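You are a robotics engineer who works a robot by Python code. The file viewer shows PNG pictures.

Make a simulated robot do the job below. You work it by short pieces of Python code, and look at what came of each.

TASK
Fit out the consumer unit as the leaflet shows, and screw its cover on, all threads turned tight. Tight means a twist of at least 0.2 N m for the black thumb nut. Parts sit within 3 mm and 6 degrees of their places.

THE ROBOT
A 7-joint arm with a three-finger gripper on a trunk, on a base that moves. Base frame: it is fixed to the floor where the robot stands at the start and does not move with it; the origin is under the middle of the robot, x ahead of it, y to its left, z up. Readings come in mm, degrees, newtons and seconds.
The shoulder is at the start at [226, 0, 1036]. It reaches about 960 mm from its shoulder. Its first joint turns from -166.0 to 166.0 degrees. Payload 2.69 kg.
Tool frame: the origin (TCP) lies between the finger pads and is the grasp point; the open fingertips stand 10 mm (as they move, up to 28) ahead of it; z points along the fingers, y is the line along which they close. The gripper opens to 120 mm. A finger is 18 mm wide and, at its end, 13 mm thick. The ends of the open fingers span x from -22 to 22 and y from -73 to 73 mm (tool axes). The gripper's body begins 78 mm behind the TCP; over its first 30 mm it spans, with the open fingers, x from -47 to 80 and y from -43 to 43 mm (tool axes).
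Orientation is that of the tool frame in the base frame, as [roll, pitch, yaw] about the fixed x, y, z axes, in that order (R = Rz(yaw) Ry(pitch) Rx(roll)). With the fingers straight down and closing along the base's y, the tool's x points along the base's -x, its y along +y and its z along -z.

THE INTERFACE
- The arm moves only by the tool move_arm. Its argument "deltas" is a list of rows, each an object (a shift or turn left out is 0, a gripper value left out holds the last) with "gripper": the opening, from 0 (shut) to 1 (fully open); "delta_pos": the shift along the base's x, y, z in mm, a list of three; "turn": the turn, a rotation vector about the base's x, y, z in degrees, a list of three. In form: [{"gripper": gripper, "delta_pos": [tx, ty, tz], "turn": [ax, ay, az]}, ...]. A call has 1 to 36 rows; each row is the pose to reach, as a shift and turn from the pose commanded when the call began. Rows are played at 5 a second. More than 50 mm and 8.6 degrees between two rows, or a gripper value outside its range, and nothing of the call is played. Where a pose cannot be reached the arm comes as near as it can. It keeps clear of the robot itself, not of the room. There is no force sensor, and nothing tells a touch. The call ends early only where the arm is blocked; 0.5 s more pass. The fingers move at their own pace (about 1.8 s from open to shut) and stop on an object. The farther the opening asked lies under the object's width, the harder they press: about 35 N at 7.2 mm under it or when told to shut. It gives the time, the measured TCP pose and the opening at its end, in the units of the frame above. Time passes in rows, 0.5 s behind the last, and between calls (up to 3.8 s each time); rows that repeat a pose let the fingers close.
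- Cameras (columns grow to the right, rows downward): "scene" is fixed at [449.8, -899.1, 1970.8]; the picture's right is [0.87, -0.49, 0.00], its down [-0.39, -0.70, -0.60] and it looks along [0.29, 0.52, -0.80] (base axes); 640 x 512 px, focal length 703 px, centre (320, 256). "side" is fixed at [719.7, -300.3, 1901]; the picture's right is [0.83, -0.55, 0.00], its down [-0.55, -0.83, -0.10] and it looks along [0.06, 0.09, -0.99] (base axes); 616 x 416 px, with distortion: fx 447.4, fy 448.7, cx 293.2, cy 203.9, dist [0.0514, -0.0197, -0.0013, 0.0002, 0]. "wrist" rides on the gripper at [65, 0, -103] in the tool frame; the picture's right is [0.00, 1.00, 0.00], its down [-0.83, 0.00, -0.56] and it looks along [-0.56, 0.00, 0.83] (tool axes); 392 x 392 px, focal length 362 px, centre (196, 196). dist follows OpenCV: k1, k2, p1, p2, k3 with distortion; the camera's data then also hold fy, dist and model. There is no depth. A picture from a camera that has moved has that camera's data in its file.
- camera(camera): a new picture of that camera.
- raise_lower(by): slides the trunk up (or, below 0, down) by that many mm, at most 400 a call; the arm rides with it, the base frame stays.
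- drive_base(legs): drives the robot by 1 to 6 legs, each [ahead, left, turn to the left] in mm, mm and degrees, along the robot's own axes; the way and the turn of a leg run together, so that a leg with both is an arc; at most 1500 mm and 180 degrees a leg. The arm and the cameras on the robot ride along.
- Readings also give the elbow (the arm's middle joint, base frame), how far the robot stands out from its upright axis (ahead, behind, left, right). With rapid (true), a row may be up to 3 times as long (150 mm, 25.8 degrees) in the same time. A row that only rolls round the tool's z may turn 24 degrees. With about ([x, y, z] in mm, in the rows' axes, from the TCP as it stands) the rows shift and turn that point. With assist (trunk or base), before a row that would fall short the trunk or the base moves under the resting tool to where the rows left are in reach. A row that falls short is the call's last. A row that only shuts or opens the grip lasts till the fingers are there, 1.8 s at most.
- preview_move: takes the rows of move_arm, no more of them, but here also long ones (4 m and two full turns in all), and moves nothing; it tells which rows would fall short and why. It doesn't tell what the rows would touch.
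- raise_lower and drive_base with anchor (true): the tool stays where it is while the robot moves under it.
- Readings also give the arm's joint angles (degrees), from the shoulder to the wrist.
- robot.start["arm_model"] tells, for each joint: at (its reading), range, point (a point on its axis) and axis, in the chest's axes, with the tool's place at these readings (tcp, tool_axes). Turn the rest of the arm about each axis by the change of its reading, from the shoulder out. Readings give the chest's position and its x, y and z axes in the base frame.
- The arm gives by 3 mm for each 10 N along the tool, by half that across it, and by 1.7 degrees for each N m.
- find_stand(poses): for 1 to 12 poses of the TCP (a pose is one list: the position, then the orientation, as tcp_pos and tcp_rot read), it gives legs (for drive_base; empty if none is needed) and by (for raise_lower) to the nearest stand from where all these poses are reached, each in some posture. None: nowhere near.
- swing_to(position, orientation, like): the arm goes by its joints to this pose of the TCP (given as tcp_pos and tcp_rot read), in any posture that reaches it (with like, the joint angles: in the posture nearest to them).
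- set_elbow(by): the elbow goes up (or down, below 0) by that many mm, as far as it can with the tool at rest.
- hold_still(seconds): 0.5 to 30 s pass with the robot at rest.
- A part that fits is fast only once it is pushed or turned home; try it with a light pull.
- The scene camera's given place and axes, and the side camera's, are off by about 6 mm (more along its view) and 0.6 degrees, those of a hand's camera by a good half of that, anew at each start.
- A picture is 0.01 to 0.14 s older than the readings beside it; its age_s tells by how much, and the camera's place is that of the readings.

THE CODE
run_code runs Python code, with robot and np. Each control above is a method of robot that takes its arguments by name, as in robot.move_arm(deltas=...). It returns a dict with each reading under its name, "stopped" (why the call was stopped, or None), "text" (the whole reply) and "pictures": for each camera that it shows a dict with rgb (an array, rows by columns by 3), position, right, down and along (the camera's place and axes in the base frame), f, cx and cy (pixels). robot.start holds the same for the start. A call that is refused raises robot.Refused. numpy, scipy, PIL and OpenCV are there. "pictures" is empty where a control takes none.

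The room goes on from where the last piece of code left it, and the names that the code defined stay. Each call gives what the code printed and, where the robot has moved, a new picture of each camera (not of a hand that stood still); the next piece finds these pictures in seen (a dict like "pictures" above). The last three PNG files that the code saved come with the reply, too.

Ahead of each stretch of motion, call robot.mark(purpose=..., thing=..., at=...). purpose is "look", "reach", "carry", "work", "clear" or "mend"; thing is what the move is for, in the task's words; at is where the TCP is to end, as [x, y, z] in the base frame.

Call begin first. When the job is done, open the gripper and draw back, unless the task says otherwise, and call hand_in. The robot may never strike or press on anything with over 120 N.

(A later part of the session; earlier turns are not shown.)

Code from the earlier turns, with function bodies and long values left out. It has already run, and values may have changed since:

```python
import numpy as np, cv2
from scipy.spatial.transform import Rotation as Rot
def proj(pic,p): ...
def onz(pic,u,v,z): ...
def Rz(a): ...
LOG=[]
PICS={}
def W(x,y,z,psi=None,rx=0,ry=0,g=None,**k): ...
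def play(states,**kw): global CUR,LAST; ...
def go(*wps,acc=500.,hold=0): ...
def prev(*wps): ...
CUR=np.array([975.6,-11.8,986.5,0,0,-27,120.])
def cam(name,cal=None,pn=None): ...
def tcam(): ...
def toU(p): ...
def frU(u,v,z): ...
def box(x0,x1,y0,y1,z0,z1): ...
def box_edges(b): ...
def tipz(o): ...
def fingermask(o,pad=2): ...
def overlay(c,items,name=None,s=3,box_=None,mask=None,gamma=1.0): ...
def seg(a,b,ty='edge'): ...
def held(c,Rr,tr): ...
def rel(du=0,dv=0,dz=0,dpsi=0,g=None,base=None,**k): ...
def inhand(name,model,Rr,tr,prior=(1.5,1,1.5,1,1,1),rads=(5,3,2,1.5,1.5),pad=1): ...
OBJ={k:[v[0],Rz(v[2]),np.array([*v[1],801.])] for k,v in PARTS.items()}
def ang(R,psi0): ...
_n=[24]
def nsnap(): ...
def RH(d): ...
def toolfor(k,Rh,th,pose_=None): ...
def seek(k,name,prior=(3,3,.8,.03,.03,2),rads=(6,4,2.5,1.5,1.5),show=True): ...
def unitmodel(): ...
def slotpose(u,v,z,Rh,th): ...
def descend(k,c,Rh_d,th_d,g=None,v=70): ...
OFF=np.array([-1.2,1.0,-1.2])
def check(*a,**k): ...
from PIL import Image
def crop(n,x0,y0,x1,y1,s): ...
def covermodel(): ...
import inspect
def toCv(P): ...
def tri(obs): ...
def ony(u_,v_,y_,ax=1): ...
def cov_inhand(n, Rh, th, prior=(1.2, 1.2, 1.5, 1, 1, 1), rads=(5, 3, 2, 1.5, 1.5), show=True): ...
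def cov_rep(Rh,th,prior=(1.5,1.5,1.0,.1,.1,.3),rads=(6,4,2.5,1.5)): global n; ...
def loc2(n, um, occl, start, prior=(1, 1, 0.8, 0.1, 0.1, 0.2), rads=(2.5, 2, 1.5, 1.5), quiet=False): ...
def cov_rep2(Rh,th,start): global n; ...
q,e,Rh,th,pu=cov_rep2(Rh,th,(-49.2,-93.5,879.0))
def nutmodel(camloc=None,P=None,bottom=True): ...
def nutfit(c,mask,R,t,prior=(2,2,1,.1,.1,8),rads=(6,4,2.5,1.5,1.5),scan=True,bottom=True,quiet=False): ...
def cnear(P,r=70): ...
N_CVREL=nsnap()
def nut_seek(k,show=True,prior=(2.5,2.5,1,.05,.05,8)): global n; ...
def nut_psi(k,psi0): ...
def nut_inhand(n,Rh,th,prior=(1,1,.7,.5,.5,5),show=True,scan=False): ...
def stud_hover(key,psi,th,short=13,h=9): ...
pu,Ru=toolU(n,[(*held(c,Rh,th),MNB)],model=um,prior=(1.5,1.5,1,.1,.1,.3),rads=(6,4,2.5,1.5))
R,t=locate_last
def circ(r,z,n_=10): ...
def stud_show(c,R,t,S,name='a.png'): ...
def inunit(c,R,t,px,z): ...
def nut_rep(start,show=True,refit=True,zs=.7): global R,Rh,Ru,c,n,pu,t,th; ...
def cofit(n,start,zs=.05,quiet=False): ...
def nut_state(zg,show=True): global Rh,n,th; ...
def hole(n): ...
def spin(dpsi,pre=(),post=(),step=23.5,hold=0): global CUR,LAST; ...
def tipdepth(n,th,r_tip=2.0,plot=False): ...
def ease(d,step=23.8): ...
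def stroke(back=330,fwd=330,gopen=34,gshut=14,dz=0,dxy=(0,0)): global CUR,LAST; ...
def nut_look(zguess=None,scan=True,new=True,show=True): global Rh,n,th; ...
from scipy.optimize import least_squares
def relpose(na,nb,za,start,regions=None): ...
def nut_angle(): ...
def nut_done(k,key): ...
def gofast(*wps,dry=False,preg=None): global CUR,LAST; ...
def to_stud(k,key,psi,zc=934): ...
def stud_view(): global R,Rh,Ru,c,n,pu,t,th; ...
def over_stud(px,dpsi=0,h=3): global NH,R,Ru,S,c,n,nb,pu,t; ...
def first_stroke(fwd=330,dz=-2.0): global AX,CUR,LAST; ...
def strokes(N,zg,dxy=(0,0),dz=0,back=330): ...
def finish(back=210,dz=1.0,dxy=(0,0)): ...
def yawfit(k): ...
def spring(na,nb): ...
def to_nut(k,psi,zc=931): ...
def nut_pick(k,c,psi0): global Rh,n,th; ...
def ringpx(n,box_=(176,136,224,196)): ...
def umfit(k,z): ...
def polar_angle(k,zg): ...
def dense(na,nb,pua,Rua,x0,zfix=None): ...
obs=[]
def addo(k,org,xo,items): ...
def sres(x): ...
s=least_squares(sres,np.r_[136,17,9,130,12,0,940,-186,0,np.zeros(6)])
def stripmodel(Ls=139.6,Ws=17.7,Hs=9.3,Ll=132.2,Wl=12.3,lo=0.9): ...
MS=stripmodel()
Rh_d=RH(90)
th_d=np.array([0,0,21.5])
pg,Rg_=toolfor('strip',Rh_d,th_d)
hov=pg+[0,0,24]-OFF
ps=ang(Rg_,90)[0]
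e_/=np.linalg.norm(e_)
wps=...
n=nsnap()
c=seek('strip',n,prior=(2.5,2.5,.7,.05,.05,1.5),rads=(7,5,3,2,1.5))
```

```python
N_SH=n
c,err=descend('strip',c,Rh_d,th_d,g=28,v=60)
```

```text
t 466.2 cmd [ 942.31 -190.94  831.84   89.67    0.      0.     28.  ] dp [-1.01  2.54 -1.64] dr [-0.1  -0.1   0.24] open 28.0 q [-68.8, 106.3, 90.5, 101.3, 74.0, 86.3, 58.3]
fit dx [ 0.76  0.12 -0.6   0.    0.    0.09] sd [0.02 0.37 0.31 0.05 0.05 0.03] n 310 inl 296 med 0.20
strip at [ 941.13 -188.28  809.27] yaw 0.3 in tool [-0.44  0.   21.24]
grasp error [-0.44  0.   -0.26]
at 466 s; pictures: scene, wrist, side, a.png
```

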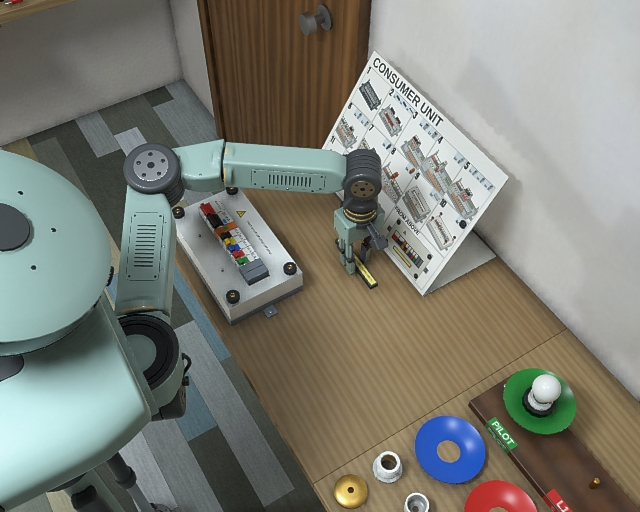

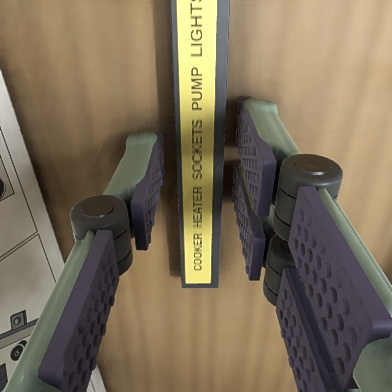

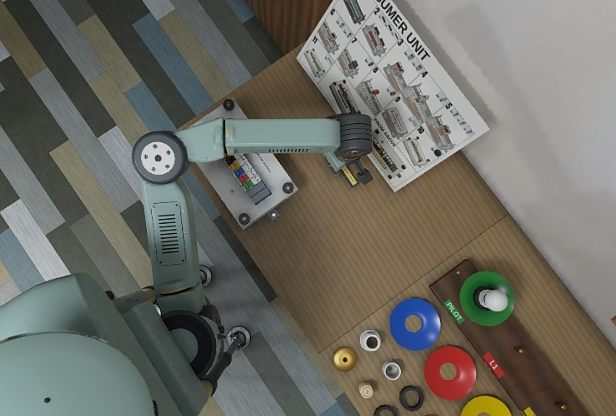

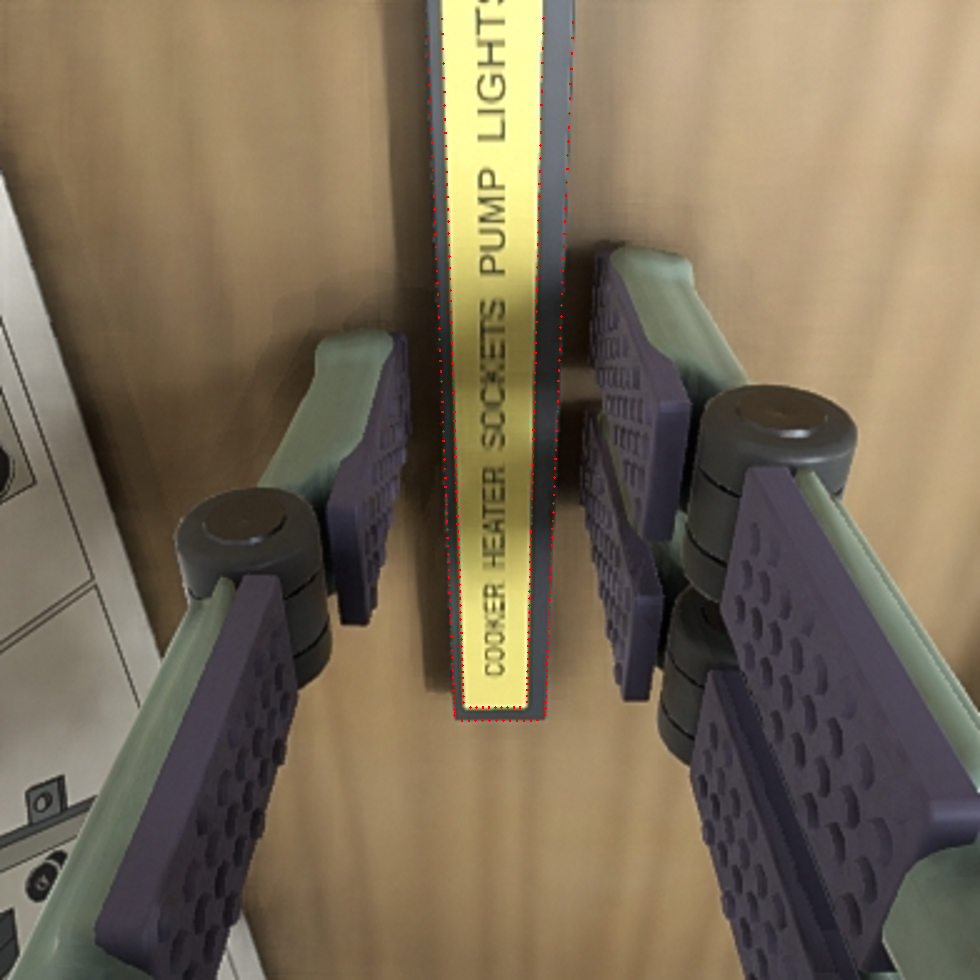

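```python
s1=CUR.copy(); s1[2]+=0.8; s1[6]=24; s2=s1.copy(); s2[6]=6; play([s1,s2])
n=nsnap(); Rh,th=inhand(n,MS,c['R'].T@OBJ['strip'][1],np.array([-0.4,-0.2,21.8]),prior=(1,1,1,.4,.4,.7))
ct=tcam(); ct['rgb']=PICS[n]['rgb']; overlay(ct,[(MS,Rh,th)],'a.png',s=2.5,mask=fingermask(PICS[n]['open'],0)); N_SG=n
print(Rot.from_matrix(Rh@Rh_d.T).as_rotvec(degrees=True))
# pegs in stored views
tiles=[]; PV=[]
for k,sg in (('w180',1),('w182',1),('w183',1),('w184',1),('w185',1),('w196',-1),('w197',-1),('w198',-1),('w202',-1),(N_CVREL,-1)):
    c_=cam(k); P=frU(-49.7,sg*49.6-0.8,864.9); u_,v_=proj(c_,[P])[0]
    if 12<u_<380 and 12<v_<380:
        u_=int(u_); v_=int(v_); PV.append((k,sg,u_-14,v_-14)); tiles.append(crop(k,u_-14,v_-14,u_+14,v_+14,10))
print(PV)
while len(tiles)%4: tiles.append(tiles[0]*0)
Image.fromarray(np.concatenate([np.concatenate(tiles[i:i+4],1) for i in range(0,len(tiles),4)],0)).save('b.png')
```

```text
t 467.1 cmd [ 942.31 -190.94  832.64   89.67    0.      0.      6.  ] dp [-1.01  2.94 -0.74] dr [-0.1  -0.1   0.24] open 17.7 q [-68.8, 106.4, 90.3, 101.2, 73.9, 86.5, 58.4]
fit dx [-0.33 -0.19  0.74 -0.01 -0.29  0.39] sd [0.5  0.02 0.32 0.39 0.29 0.03] n 252 inl 246 med 0.14
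in hand [-0.73 -0.39 22.54] [-0.01 -0.29  0.39]
[-0.04 -0.41 -0.  ]
[('w182', 1, 60, 172), ('w183', 1, 44, 174), ('w184', 1, 34, 190), ('w196', -1, 329, -1), ('w197', -1, 343, 0), ('w202', -1, 365, 139), ('w165', -1, 76, 154)]
at 467 s; pictures: scene, wrist, side, a.png, b.png
```

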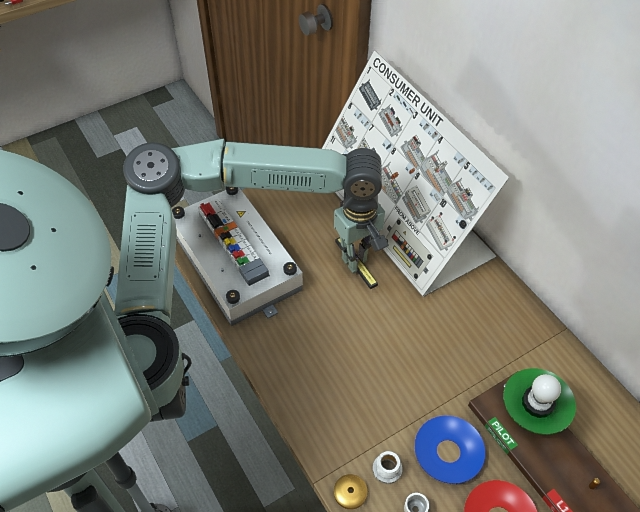

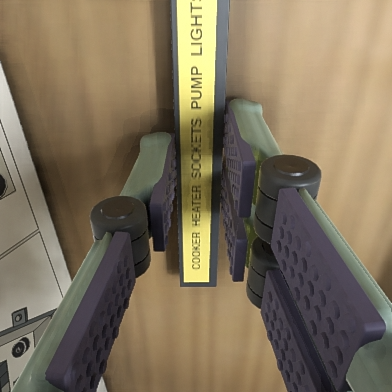

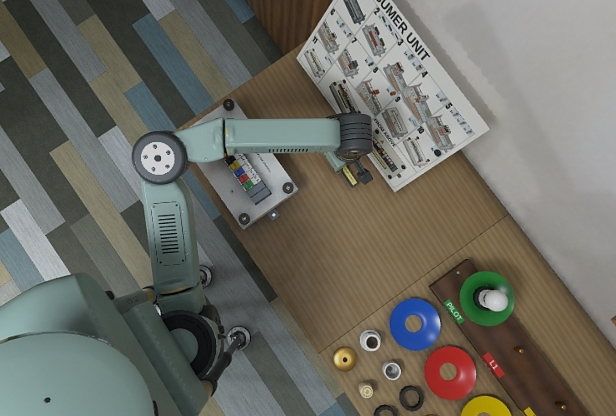

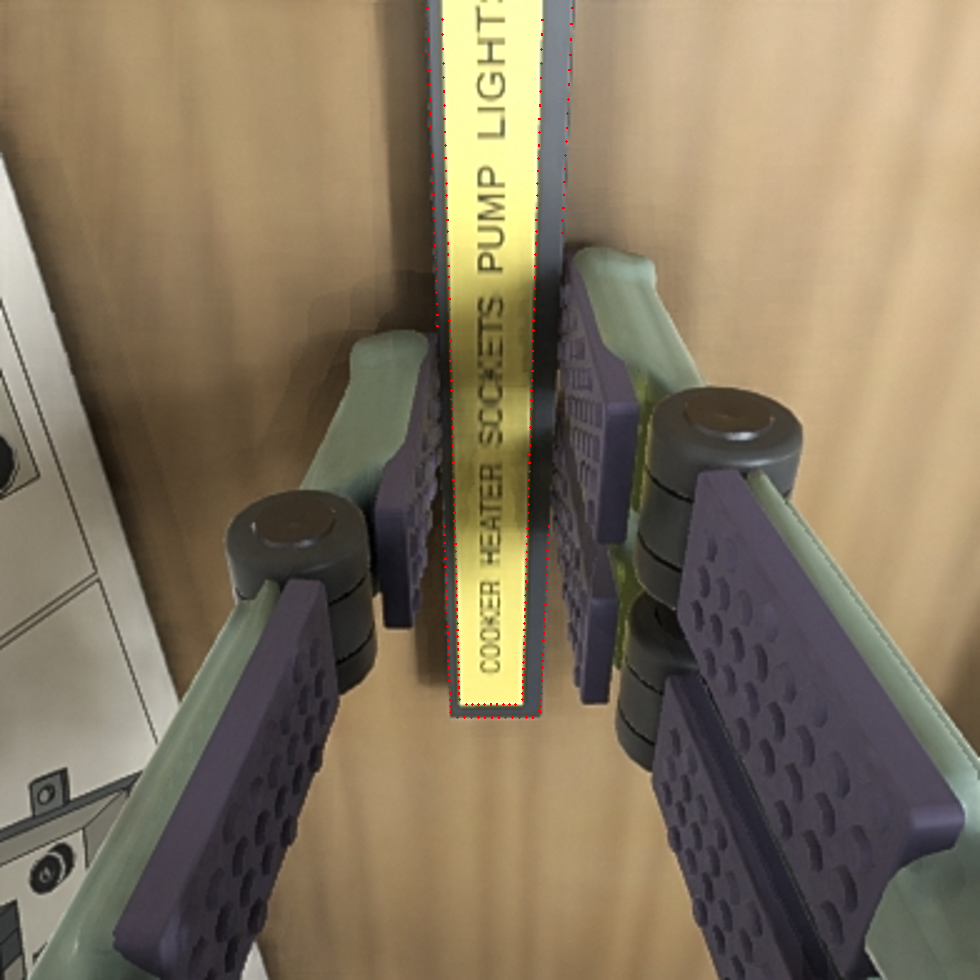

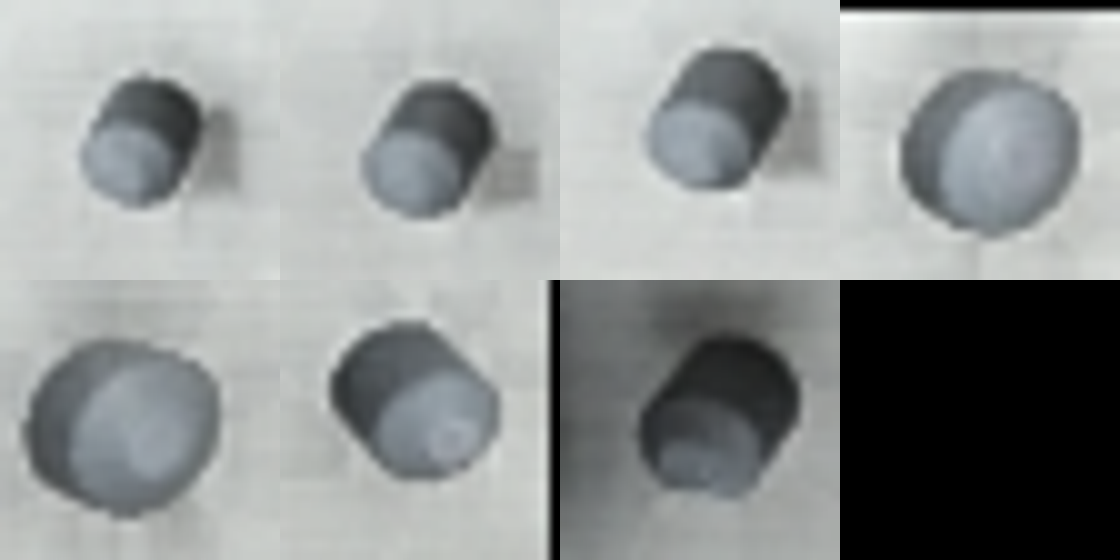

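```python
ZC=861.0; SZ=ZC+9.3   # strip's top when home
ph,Rt_=slotpose(-52.5,-0.8,SZ+17,Rh,th); ph=ph-np.array([-1.5,2.0,-1.5]); A_=ang(Rt_,90); print(ph,A_)
ps=A_[0]-0.25
wps=[W(CUR[0]-4,CUR[1]+2,CUR[2]+45,CUR[3],v=160,b=25),W(CUR[0]-85,CUR[1]+40,934,CUR[3]+.6,b=40),W(ph[0]+3,ph[1],934,ps,b=16),W(*ph,ps,v=70)]
check(*wps,skip=('table','strip'),heldp=(MS,Rh,th),o=17.7,thr=20); prev(*wps)
robot.mark(purpose='carry',thing='label strip',at=[float(x) for x in slotpose(-50,-0.8,SZ,Rh,th)[0]])
go(*wps)
def strip_rep(start=None,zs=.6,refit=True,prior=(.3,.3,.3,.2,.2,.3)):
    global n,Rh,th,c,R,t,pu,Ru,q,e
    n=nsnap()
    if refit: Rh,th=inhand(n,MS,Rh,th,prior=prior,rads=(3,2,1.5,1.5))
    c=cam(n); r0=toU(c['p']); um=unitmodel(); oc=[(*held(c,Rh,th),MS['b'])]
    R,t,pu,Ru=loc2(n,um,oc,r0+[0,0,-.8] if start is None else start,prior=(1.5,1.5,zs,.08,.08,.3),rads=(5,3,2,1.5))
    q=pu+Ru@th; e=Rot.from_matrix(Ru@Rh).as_euler('ZYX',degrees=True); print('reading',r0,'tool',pu,'STRIP',q,e)
    overlay(c,[(um,R,t),(MS,*held(c,Rh,th))],'a.png',s=3,mask=fingermask(PICS[n]['open'],0))
strip_rep()
```

```text
[676.47 -65.71 911.35] (np.float64(91.99900925413297), np.float64(-0.41150431953837546), np.float64(-0.05203407416175573))
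clearance {'green': (16.3, [690.0, -71.0, 931.0]), 'black': (9.3, [677.0, -66.0, 914.0]), 'yellow': (9.3, [677.0, -66.0, 914.0]), 'blue': (11.6, [676.0, -66.0, 911.0]), 'red': (16.3, [690.0, -71.0, 931.0]), 'cover': (14.2, [676.0, -66.0, 911.0]), 'cart': (16.2, [676.0, -66.0, 911.0]), 'rcd': (16.5, [690.0, -71.0, 931.0])}
10 rows; every row is in reach
t 469.6 cmd [676.47 -65.71 911.35  91.75   0.     0.     6.  ] dp [-1.77  0.71 -0.35] dr [-0.5  -0.02  0.05] open 17.7 q [-118.4, 103.3, 67.2, 126.5, 65.2, 99.4, 75.3]
fit dx [ 0.04 -0.01 -0.03 -0.   -0.   -0.01] sd [0.24 0.02 0.2  0.2  0.16 0.03] n 251 inl 237 med 0.18
in hand [-0.69 -0.41 22.52] [-0.   -0.   -0.01]
fit dx [-0.13  0.13 -0.64  0.04  0.06  0.12] sd [0.06 0.07 0.14 0.07 0.07 0.06] n 512 inl 376 med 0.40
reading [-53.81  -1.85 911.12] tool [-53.69  -1.99 910.96] STRIP [-53.22  -1.49 888.44] [-0.17 -0.13 -0.07]
at 470 s; pictures: scene, wrist, side, a.png
```

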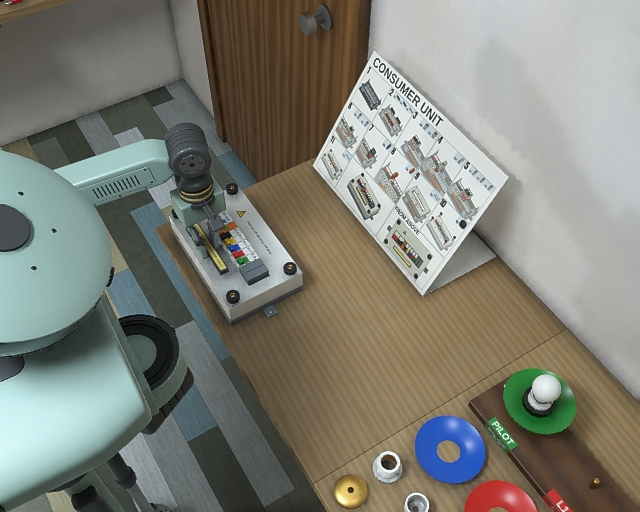

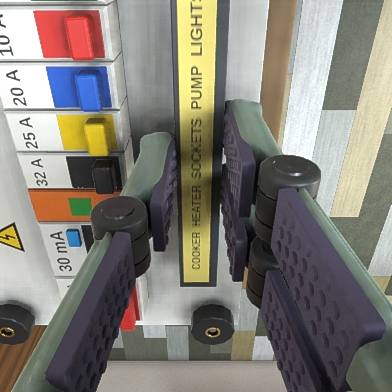

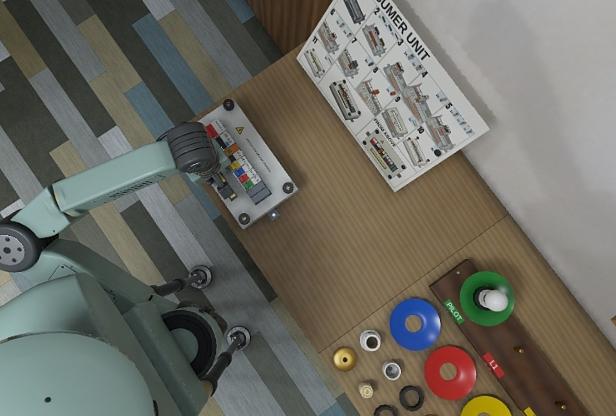

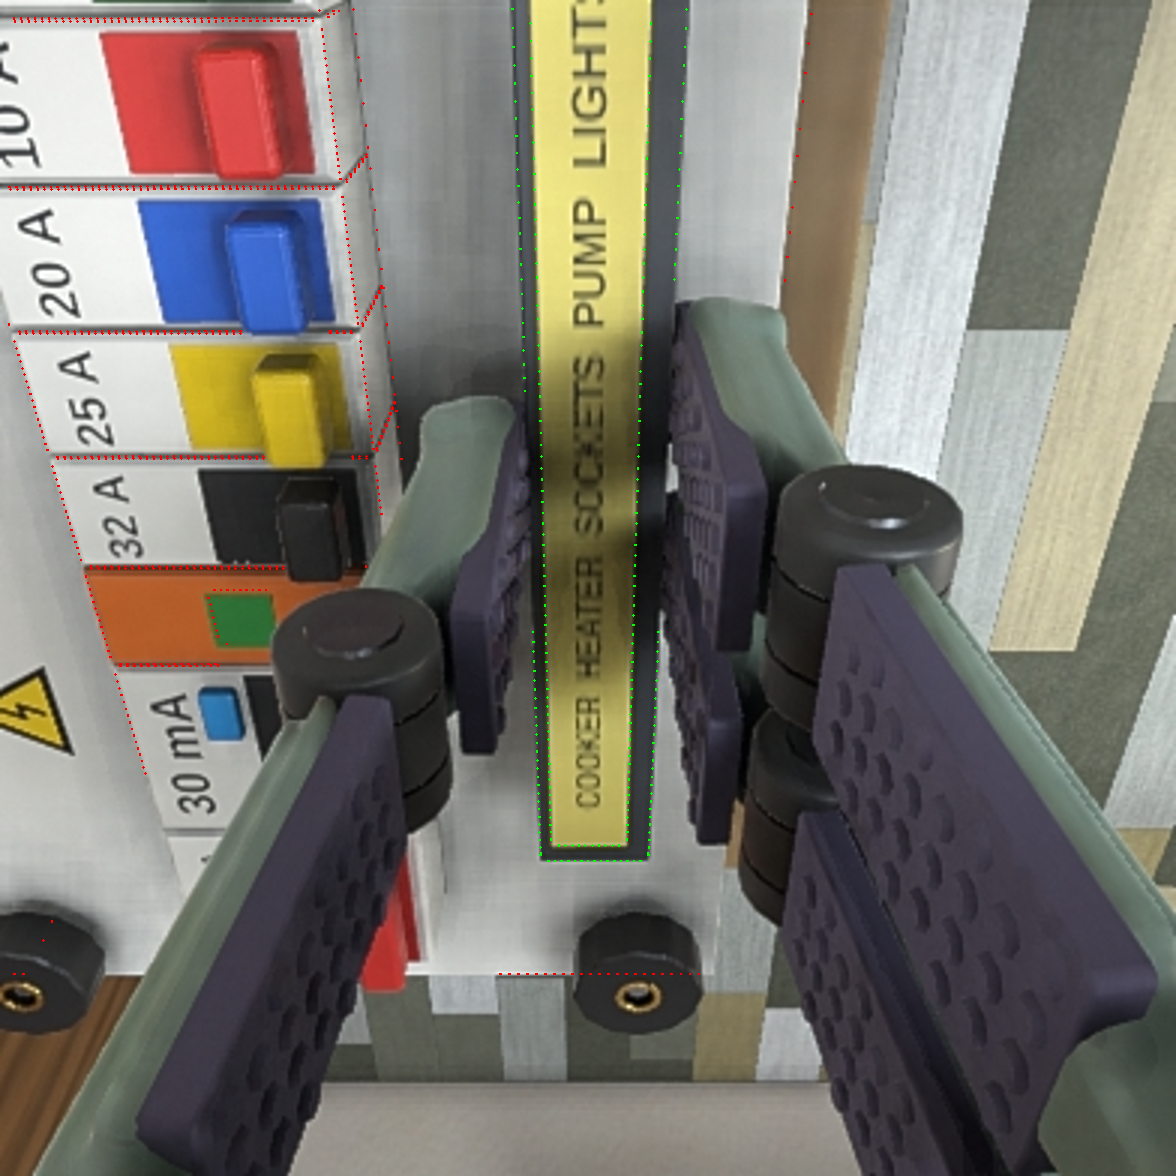

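```python
TU,TV=-49.6,-0.8
d_=np.array([TU-q[0],TV-q[1],878.8-q[2]]); dp_=(0.1-e[0])*0.7
go(rel(d_[0],d_[1],d_[2]+2.5,dp_,v=35,b=2),rel(*d_,dp_,v=20))
strip_rep(pu+d_)
```

```text
t 470.2 cmd [680.07 -64.9  901.7   91.94   0.     0.     6.  ] dp [-1.27  2.2  -0.  ] dr [-0.4  -0.11  0.36] open 17.7 q [-117.9, 102.8, 68.8, 126.6, 66.5, 98.5, 74.7]
fit dx [ 0.02  0.01 -0.02 -0.   -0.01 -0.  ] sd [0.24 0.02 0.2  0.2  0.16 0.03] n 245 inl 229 med 0.18
in hand [-0.67 -0.4  22.5 ] [-0.   -0.01 -0.  ]
fit dx [ 0.47  0.54 -1.49 -0.06  0.05 -0.49] sd [0.06 0.07 0.12 0.07 0.07 0.06] n 488 inl 314 med 0.48
reading [-49.66  -0.02 901.5 ] tool [-50.55  -1.83 902.81] STRIP [-50.1   -1.28 880.31] [ 0.93 -0.11  0.1 ]
at 470 s; pictures: scene, wrist, side, a.png
```

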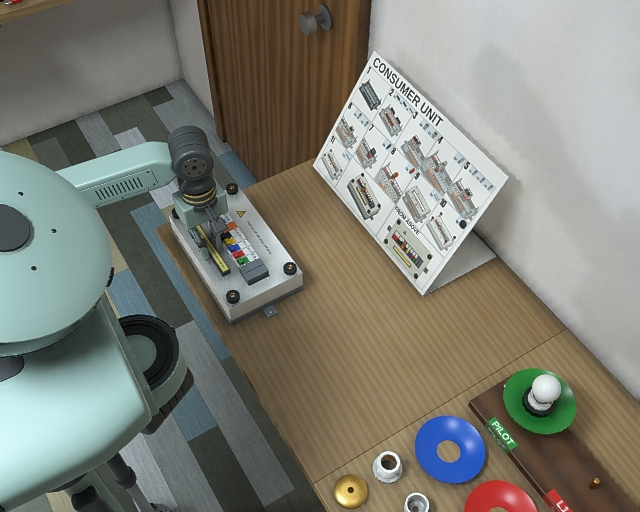

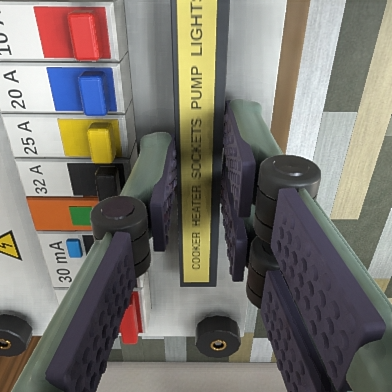

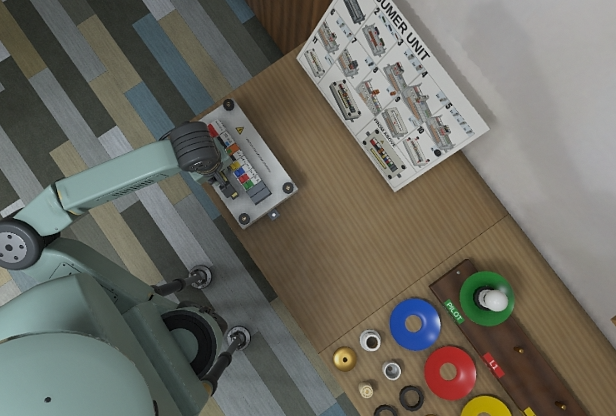

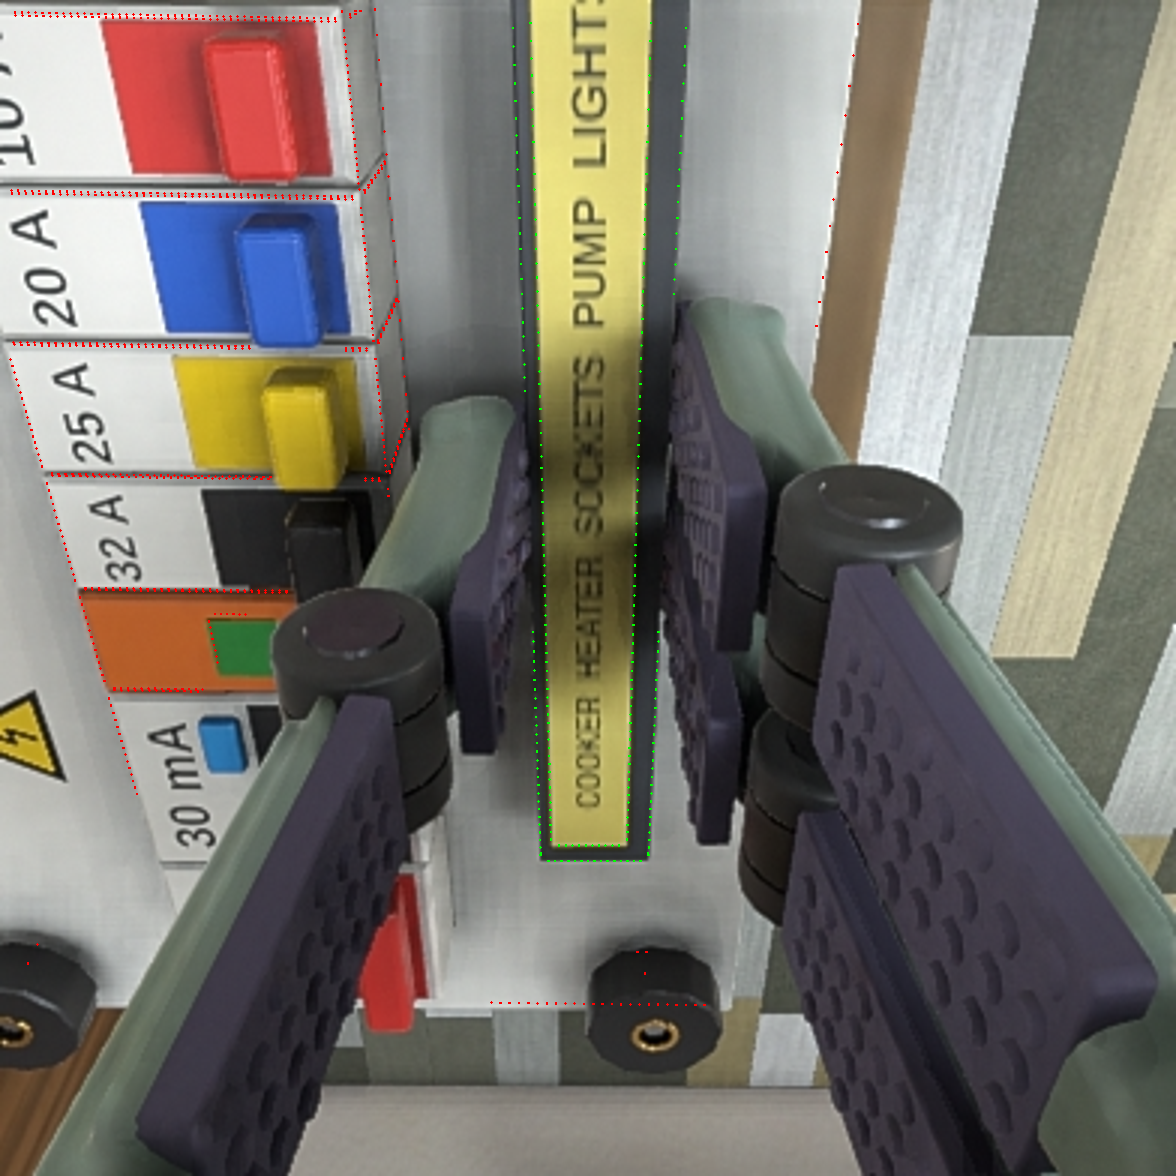

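```python
src=inspect.getsource(dense).replace('def dense(','def dense_s(').replace("m&=np.hypot(xx-199,yy-156)>44","m&=~((xx>164)&(xx<235)&(yy<294))").replace("np.hypot(q[0]-199,q[1]-156)<44","(164<q[0]<235 and q[1]<294)")
src=src.replace("if abs(p[0])>81.5 or abs(p[1]+.8)>133: continue","if abs(p[0])>81.5 or abs(p[1]+.8)>100: continue").replace("if not(abs(p[0])<21.5 and abs(p[1])<107):","if -24<p[0]<-2: continue\n        if not(abs(p[0])<21.5 and abs(p[1])<107):")
exec(src)
nA='w%d'%(_n[0]-1); cA=cam(nA)
_,_,puA,RuA=loc2(nA,unitmodel(),[(*held(cA,Rh,th),MS['b'])],(-53.7,-2.0,910.6),prior=(1,1,.5,.08,.08,.3),rads=(3,2,1.5,1.5)); print(puA,puA+RuA@th,Rot.from_matrix(RuA@Rh).as_euler('ZYX',degrees=True))
def strip_dense(nb,x0):
    global pu,Ru,q,e
    pu,Ru=dense_s(nA,nb,puA,RuA,np.array(x0,float)); q=pu+Ru@th; e=Rot.from_matrix(Ru@Rh).as_euler('ZYX',degrees=True); print('STRIP',q,e)
strip_dense(n,d_)
R,t,pu2,Ru2=loc2(n,unitmodel(),[(*held(c,Rh,th),MS['b'])],pu,prior=(.7,.7,.4,.08,.08,.2),rads=(2,1.5,1.5)); print(pu2+Ru2@th,Rot.from_matrix(Ru2@Rh).as_euler('ZYX',degrees=True))
```

```text
fit dx [-0.16 -0.09 -0.02  0.01  0.03  0.21] sd [0.06 0.07 0.13 0.06 0.07 0.05] n 511 inl 411 med 0.36
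[-53.54  -1.91 910.62] [-53.08  -1.43 888.12] [-0.26 -0.1  -0.04]
n 4735 rel [  3.91   1.73 -10.1   -0.01  -0.08   0.07   1.     0.56] rms 2.4
STRIP [-49.14   0.33 878.02] [ 0.3  -0.18  0.03]
fit dx [ 0.18  0.14 -0.45  0.04  0.06  0.13] sd [0.06 0.08 0.15 0.06 0.07 0.06] n 446 inl 313 med 0.40
[-49.34   0.19 878.48] [ 0.31 -0.13 -0.  ]
at 470 s; pictures: none, as the robot has not moved
```

```python
z0=q[2]; pu0=pu.copy()
go(rel(-0.35,-1.25,-1.2,-0.12,v=10,b=.6),rel(-0.35,-1.3,-9.3,-0.12,v=16))
n=nsnap(); Rh,th=inhand(n,MS,Rh,th,prior=(.3,.3,.3,.2,.2,.3),rads=(3,2,1.5,1.5)); print('reading',toU(cam(n)['p']))
strip_dense(n,pu0-puA+[-.3,-1,-8])
```

```text
t 471.4 cmd [679.76 -66.21 892.4   91.82   0.     0.     6.  ] dp [-0.46  3.51  0.9 ] dr [-0.01  0.2   0.48] open 17.7 q [-118.0, 103.0, 70.1, 127.4, 67.4, 97.4, 74.6]
fit dx [ 0.01 -0.01  0.   -0.    0.   -0.01] sd [0.24 0.02 0.21 0.2  0.16 0.03] n 242 inl 224 med 0.17
in hand [-0.66 -0.41 22.5 ] [-0.    0.   -0.01]
reading [-49.52  -0.24 893.73]
n 3948 rel [  4.08   1.11 -18.6    0.1   -0.13   0.02   0.98   0.95] rms 3.2
STRIP [-49.04  -0.12 869.52] [0.28 0.04 0.49]
at 471 s; pictures: scene, wrist, side
```

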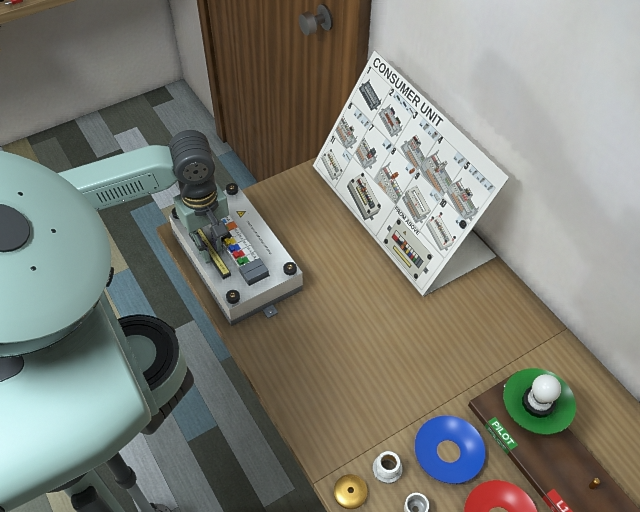

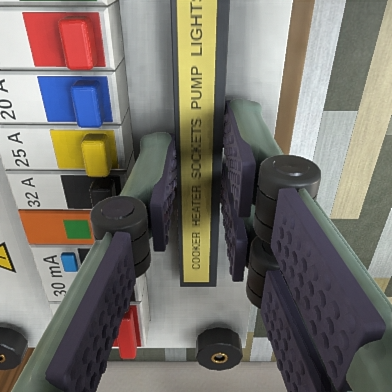

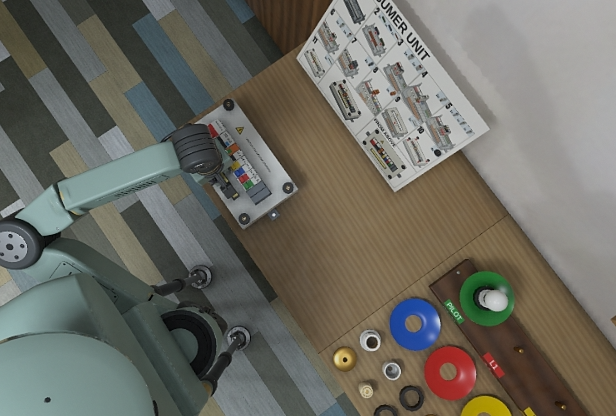

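```python
N_S0=n; ZN=CUR[2]+0.8; q0=q.copy()
robot.mark(purpose='work',thing='label strip',at=[float(x) for x in slotpose(-49.4,-0.4,SZ,Rh,th)[0]])
go(rel(0,0.3,-11,v=25),hold=4)
n=nsnap(); N_S1=n; Rh,th=inhand(n,MS,Rh,th,prior=(.3,.3,.8,.2,.2,.3),rads=(3,2,1.5,1.5)); print('reading',toU(cam(n)['p']))
strip_dense(n,pu-puA)
```

```text
t 472.8 cmd [679.75 -65.91 881.4   91.82   0.     0.     6.  ] dp [-0.65  3.11 11.9 ] dr [ 0.01 -0.4   0.48] open 17.7 q [-118.1, 102.8, 70.1, 127.5, 67.6, 97.2, 74.6]
fit dx [ 0.04 -0.02 -0.07 -0.    0.    0.07] sd [0.25 0.02 0.27 0.2  0.17 0.03] n 242 inl 226 med 0.18
in hand [-0.61 -0.44 22.44] [-0.    0.    0.07]
reading [-49.03  -0.36 893.57]
n 4031 rel [  3.9    1.04 -18.64   0.2   -0.05   0.14   1.01   3.17] rms 3.5
STRIP [-49.05  -0.19 869.55] [ 0.31 -0.36  0.59]
at 473 s; pictures: scene, wrist, side
```

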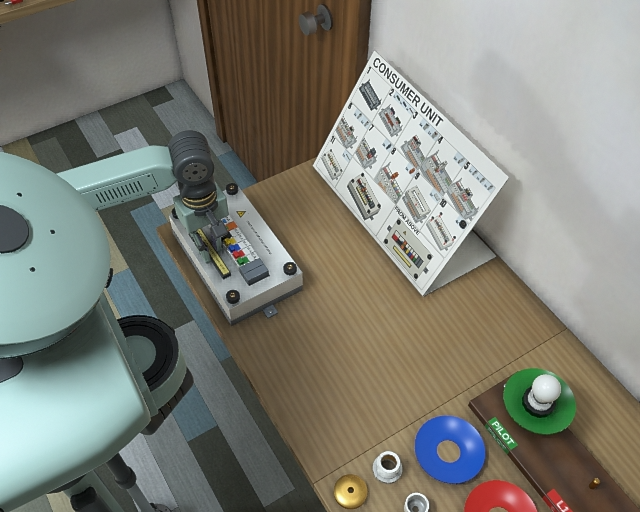

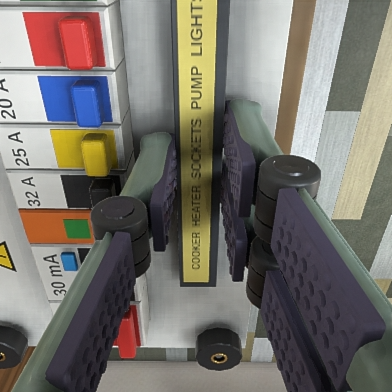

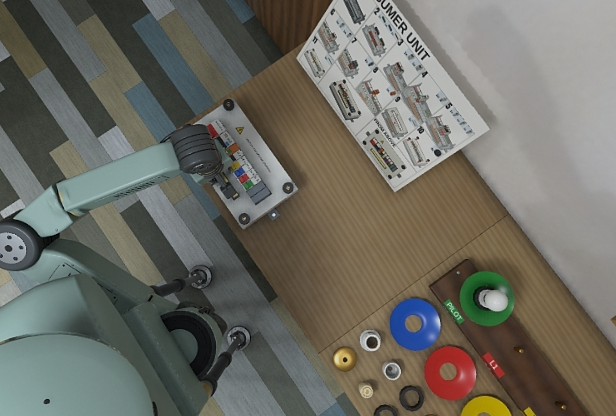

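```python
z1=q[2]
go(rel(0,0,896.4-CUR[2],v=35))
n=nsnap(); N_S2=n; Rh,th=inhand(n,MS,Rh,th,prior=(.3,.3,.8,.2,.2,.3),rads=(3,2,1.5,1.5)); print('reading',toU(cam(n)['p']))
strip_dense(n,pu-puA); print('rise under pull %.2f'%(q[2]-z1))
```

```text
t 473.8 cmd [679.75 -65.91 896.4   91.82   0.     0.     6.  ] dp [-0.65  2.01 -1.1 ] dr [-0.2  -0.11  0.48] open 17.7 q [-118.2, 103.0, 69.5, 127.3, 67.0, 97.6, 74.7]
fit dx [ 0.04  0.   -0.04 -0.    0.    0.  ] sd [0.25 0.02 0.27 0.2  0.17 0.03] n 242 inl 226 med 0.19
in hand [-0.58 -0.44 22.4 ] [-0.  0.  0.]
reading [-49.31  -0.44 895.6 ]
n 3989 rel [  3.78   0.9  -16.02  -0.02  -0.2    0.06   1.     1.19] rms 3.3
STRIP [-49.18  -0.5  872.2 ] [ 0.19 -0.34  0.24]
rise under pull 2.65
at 474 s; pictures: scene, wrist, side
```

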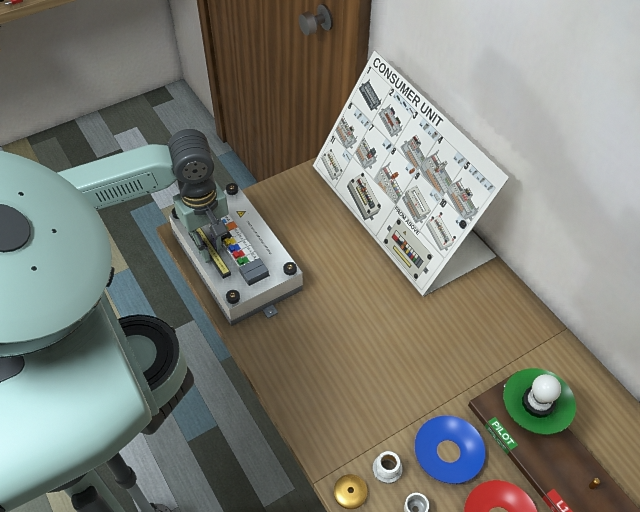

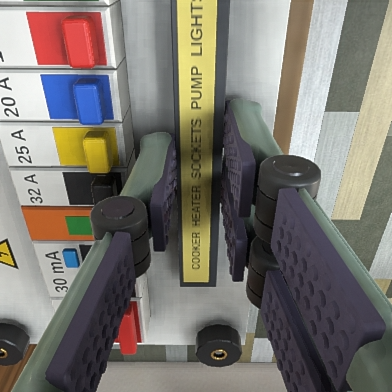

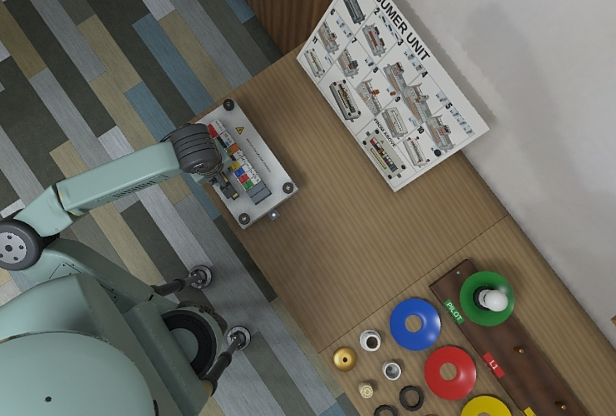

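```python
robot.mark(purpose='mend',thing='label strip',at=[float(x) for x in slotpose(-49.4,-0.4,SZ,Rh,th)[0]])
go(rel(0,0.6,-1.2,-0.1,v=10,b=.5),rel(0,0.6,879.6-CUR[2],-0.1,v=30),hold=6)
n=nsnap(); N_S3=n; Rh,th=inhand(n,MS,Rh,th,prior=(.3,.3,1.5,.2,.2,.3),rads=(4,3,2,1.5,1.5)); print('reading',toU(cam(n)['p']))
strip_dense(n,pu-puA-[0,0,2.6])
```

```text
t 475.9 cmd [679.73 -65.31 879.6   91.72   0.     0.     6.  ] dp [-0.83  1.31 13.9 ] dr [-0.09 -0.3   0.08] open 17.7 q [-118.1, 102.5, 70.0, 127.5, 67.7, 97.3, 75.0]
fit dx [ 0.03  0.01 -0.05 -0.    0.    0.  ] sd [0.26 0.02 0.28 0.2  0.18 0.03] n 243 inl 227 med 0.19
in hand [-0.54 -0.43 22.35] [-0.  0.  0.]
reading [-49.68  -0.8  893.25]
n 3994 rel [  3.81   0.94 -18.89   0.09  -0.11   0.1    0.97   3.37] rms 2.8
STRIP [-49.08  -0.43 869.39] [-0.19 -0.51  0.41]
at 476 s; pictures: scene, wrist, side
```

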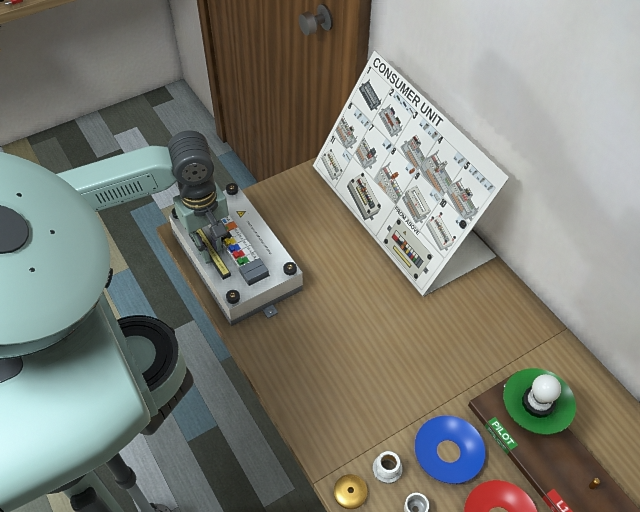

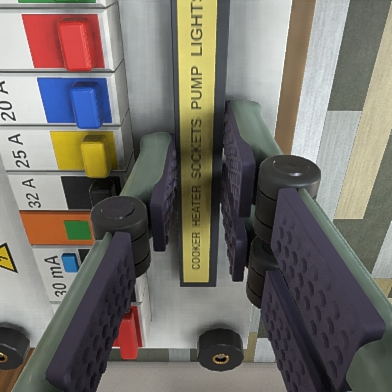

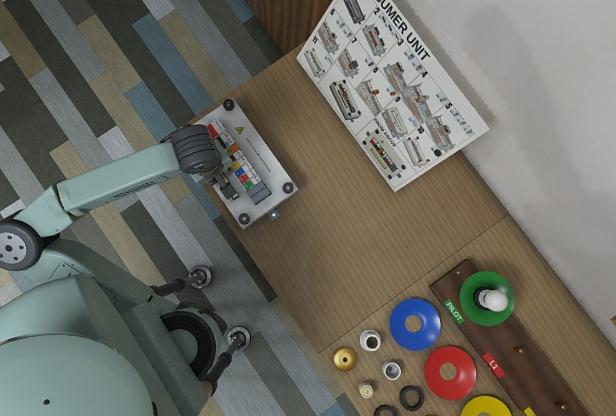

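```python
z1=q[2]
go(rel(0,0,893.0-CUR[2],v=35,b=1),rel(0,0,894.8-CUR[2],v=8))
n=nsnap(); N_S4=n; Rh,th=inhand(n,MS,Rh,th,prior=(.3,.3,.8,.2,.2,.3),rads=(3,2,1.5,1.5)); print('reading',toU(cam(n)['p']))
strip_dense(n,pu-puA); print('rise under pull %.2f'%(q[2]-z1))
_=dense_s(N_S3,n,pu,Ru,np.zeros(3))
```

```text
t 476.9 cmd [679.73 -65.31 894.8   91.72   0.     0.     6.  ] dp [-0.93  3.21 -0.3 ] dr [-0.1  -0.1   0.28] open 17.7 q [-117.9, 102.8, 69.8, 127.3, 67.3, 97.7, 74.8]
fit dx [ 0.03  0.01 -0.03 -0.    0.   -0.  ] sd [0.25 0.02 0.27 0.2  0.17 0.03] n 240 inl 226 med 0.20
in hand [-0.51 -0.42 22.32] [-0.  0. -0.]
reading [-49.42   0.39 894.55]
n 3935 rel [  4.45   0.94 -17.87   0.09   0.02   0.06   1.04   3.83] rms 3.6
STRIP [-48.64  -0.48 870.43] [-0.04 -0.02  0.35]
rise under pull 1.04
n 5200 rel [ 0.64 -0.02  1.03 -0.    0.11 -0.04  1.07  2.23] rms 3.6
at 477 s; pictures: scene, wrist, side
```

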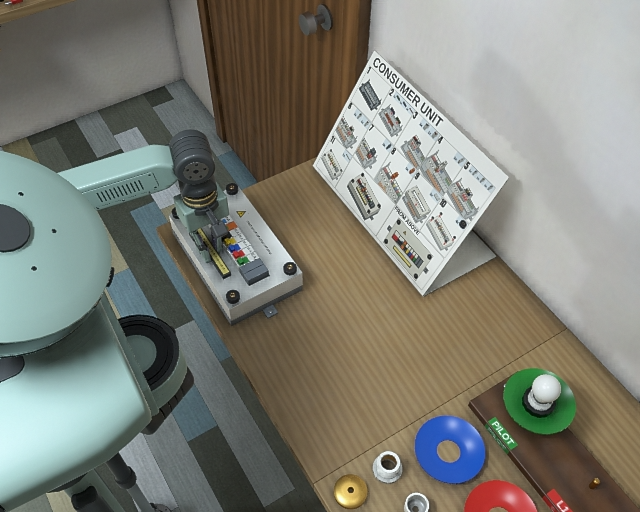

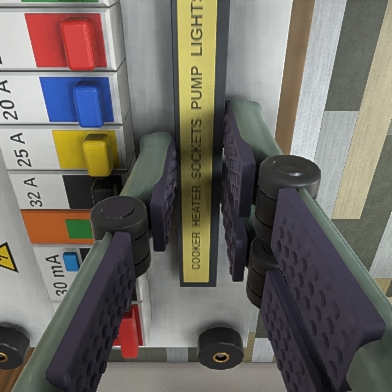

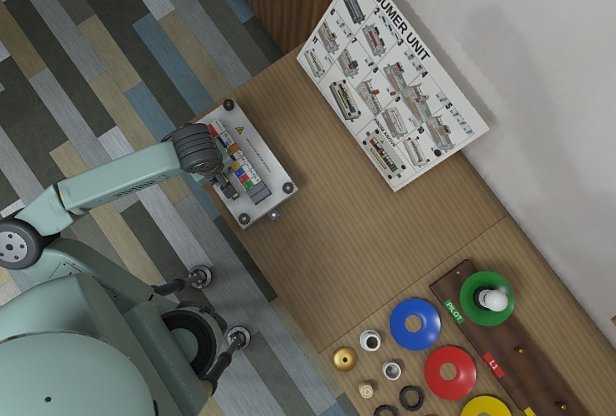

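```python
for i,l in enumerate(LOG):
    if l[1][2]>3.5 or l[1][2]<-3.2:
        u=toU(l[0][:3]+l[1]); print(i,'u,v,z',u.round(1),'psi %.0f'%l[0][3],'dp',l[1].round(1),'open',l[3])
Image.fromarray(crop('w2',100,10,230,60,10)).save('a.png')
```

```text
2 u,v,z [104.6   6.7 911.5] psi 95 dp [-1.9 -0.2 -3.5] open 44.8
8 u,v,z [-47.9  30.5 845. ] psi 92 dp [1.1 1.1 7. ] open 8.1
9 u,v,z [-47.9  30.4 845. ] psi 92 dp [ 1.1  1.  12. ] open 8.1
18 u,v,z [ 58.9 -54.7 845.7] psi 92 dp [-0.2 -0.6  7.7] open 8.0
27 u,v,z [ 58.5  53.5 845.2] psi 92 dp [-0.5  1.2  6.3] open 7.8
28 u,v,z [ 58.6  53.6 845.2] psi 92 dp [-0.4  1.3 -4.2] open 7.8
36 u,v,z [ -1.1  90.3 888.3] psi 182 dp [-2.5  2.3  8.8] open 36.0
37 u,v,z [ -1.1  90.3 888.3] psi 182 dp [-2.5  2.3 -3.6] open 36.0
44 u,v,z [ -0.6  49.6 887.6] psi 92 dp [-1.7  1.5  4.5] open 44.7
45 u,v,z [ -0.6  49.6 887.6] psi 92 dp [-1.7  1.5 -6. ] open 44.7
52 u,v,z [  0.3  26.  865.1] psi 92 dp [-1.4  2.   5. ] open 79.8
54 u,v,z [  1.   24.9 863.5] psi 92 dp [-0.7  0.4  8.9] open 79.8
55 u,v,z [ -0.4  26.2 866.4] psi 92 dp [-2.1  1.7 -3.4] open 79.8
56 u,v,z [ -0.5  25.4 862.6] psi 92 dp [-2.2  0.9 11.4] open 79.8
57 u,v,z [ -0.7  25.5 864.6] psi 92 dp [-2.4  1.  -3.3] open 79.8
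58 u,v,z [  0.4  26.  862.1] psi 92 dp [-1.3  1.5  5.5] open 79.8
59 u,v,z [  0.3  26.1 862.2] psi 92 dp [-1.4  1.6 -3.8] open 79.8
63 u,v,z [  0.3  25.7 863.1] psi 92 dp [-1.1  0.5  8.5] open 79.8
64 u,v,z [  0.4  25.7 863.2] psi 92 dp [-1.   0.5 -5.7] open 79.8
71 u,v,z [  0.4   7.9 886.3] psi 91 dp [-0.8  1.1  7.2] open 45.2
72 u,v,z [  0.5   7.9 886.3] psi 91 dp [-0.7  1.1 -5.6] open 45.2
79 u,v,z [ -0.6 -11.1 885.5] psi 91 dp [-2.7  0.6  6.5] open 44.8
80 u,v,z [ -0.5 -11.  885.6] psi 91 dp [-2.6  0.7 -6.2] open 44.8
87 u,v,z [  0.2 -28.1 888.3] psi 92 dp [-1.9  2.   8.4] open 44.4
88 u,v,z [  0.3 -28.1 888.3] psi 92 dp [-1.8  2.  -4.4] open 44.4
95 u,v,z [ -0.2 -46.8 887.6] psi 92 dp [-0.9  0.4  7.3] open 44.9
96 u,v,z [ -0.1 -46.9 887.6] psi 92 dp [-0.8  0.3 -5.5] open 44.9
99 u,v,z [214.7  14.9 871.6] psi 268 dp [-1.6  1.6 -4.1] open 60.4
103 u,v,z [ -0.3 -65.1 888.2] psi 92 dp [-0.6  0.4  8. ] open 44.7
104 u,v,z [ -0.3 -65.1 888.2] psi 92 dp [-0.6  0.4 -4.8] open 44.7
111 u,v,z [ -0.6 -87.2 887.5] psi 92 dp [-1.5 -0.9  6.6] open 44.8
112 u,v,z [ -0.5 -86.7 887.5] psi 92 dp [-1.4 -0.4 -6.2] open 44.8
120 u,v,z [  0.3 -98.3 887.4] psi 92 dp [-1.2  1.8  6.5] open 44.8
122 u,v,z [ -0.4 -99.1 886.6] psi 92 dp [-1.6  1.7  9.1] open 44.8
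123 u,v,z [ -0.3 -99.2 886.7] psi 92 dp [-1.5  1.7 -3.6] open 44.8
124 u,v,z [ -0.3 -99.2 886.7] psi 92 dp [-1.5  1.7 -5.2] open 44.8
141 u,v,z [-14.6  24.3 908.2] psi 92 dp [1.6 1.2 9.7] open 23.7
147 u,v,z [ -0.6  26.6 894.2] psi 92 dp [-1.9  1.6 10.5] open 45.0
154 u,v,z [-16.8  26.3 906.8] psi 92 dp [-0.7  2.  11.2] open 23.8
160 u,v,z [ -0.1  27.3 863.2] psi 92 dp [-1.9  2.4 10.6] open 79.6
164 u,v,z [ -0.3  26.8 862.6] psi 92 dp [-2.   1.9 -6.2] open 80.1
167 u,v,z [  0.7  29.  864.8] psi 92 dp [-1.1  4.1 -5.7] open 80.2
188 u,v,z [-48.4 -93.9 880.3] psi 182 dp [-1.1  0.6 12.3] open 88.0
196 u,v,z [  62.8 -121.9  898.4] psi 304 dp [0.4 2.  3.9] open 25.0
247 u,v,z [-48.8  -0.6 893.3] psi 92 dp [-0.7  3.1 11.9] open 17.7
249 u,v,z [-49.   -1.8 893.5] psi 92 dp [-0.8  1.3 13.9] open 17.7
at 477 s; pictures: a.png
```

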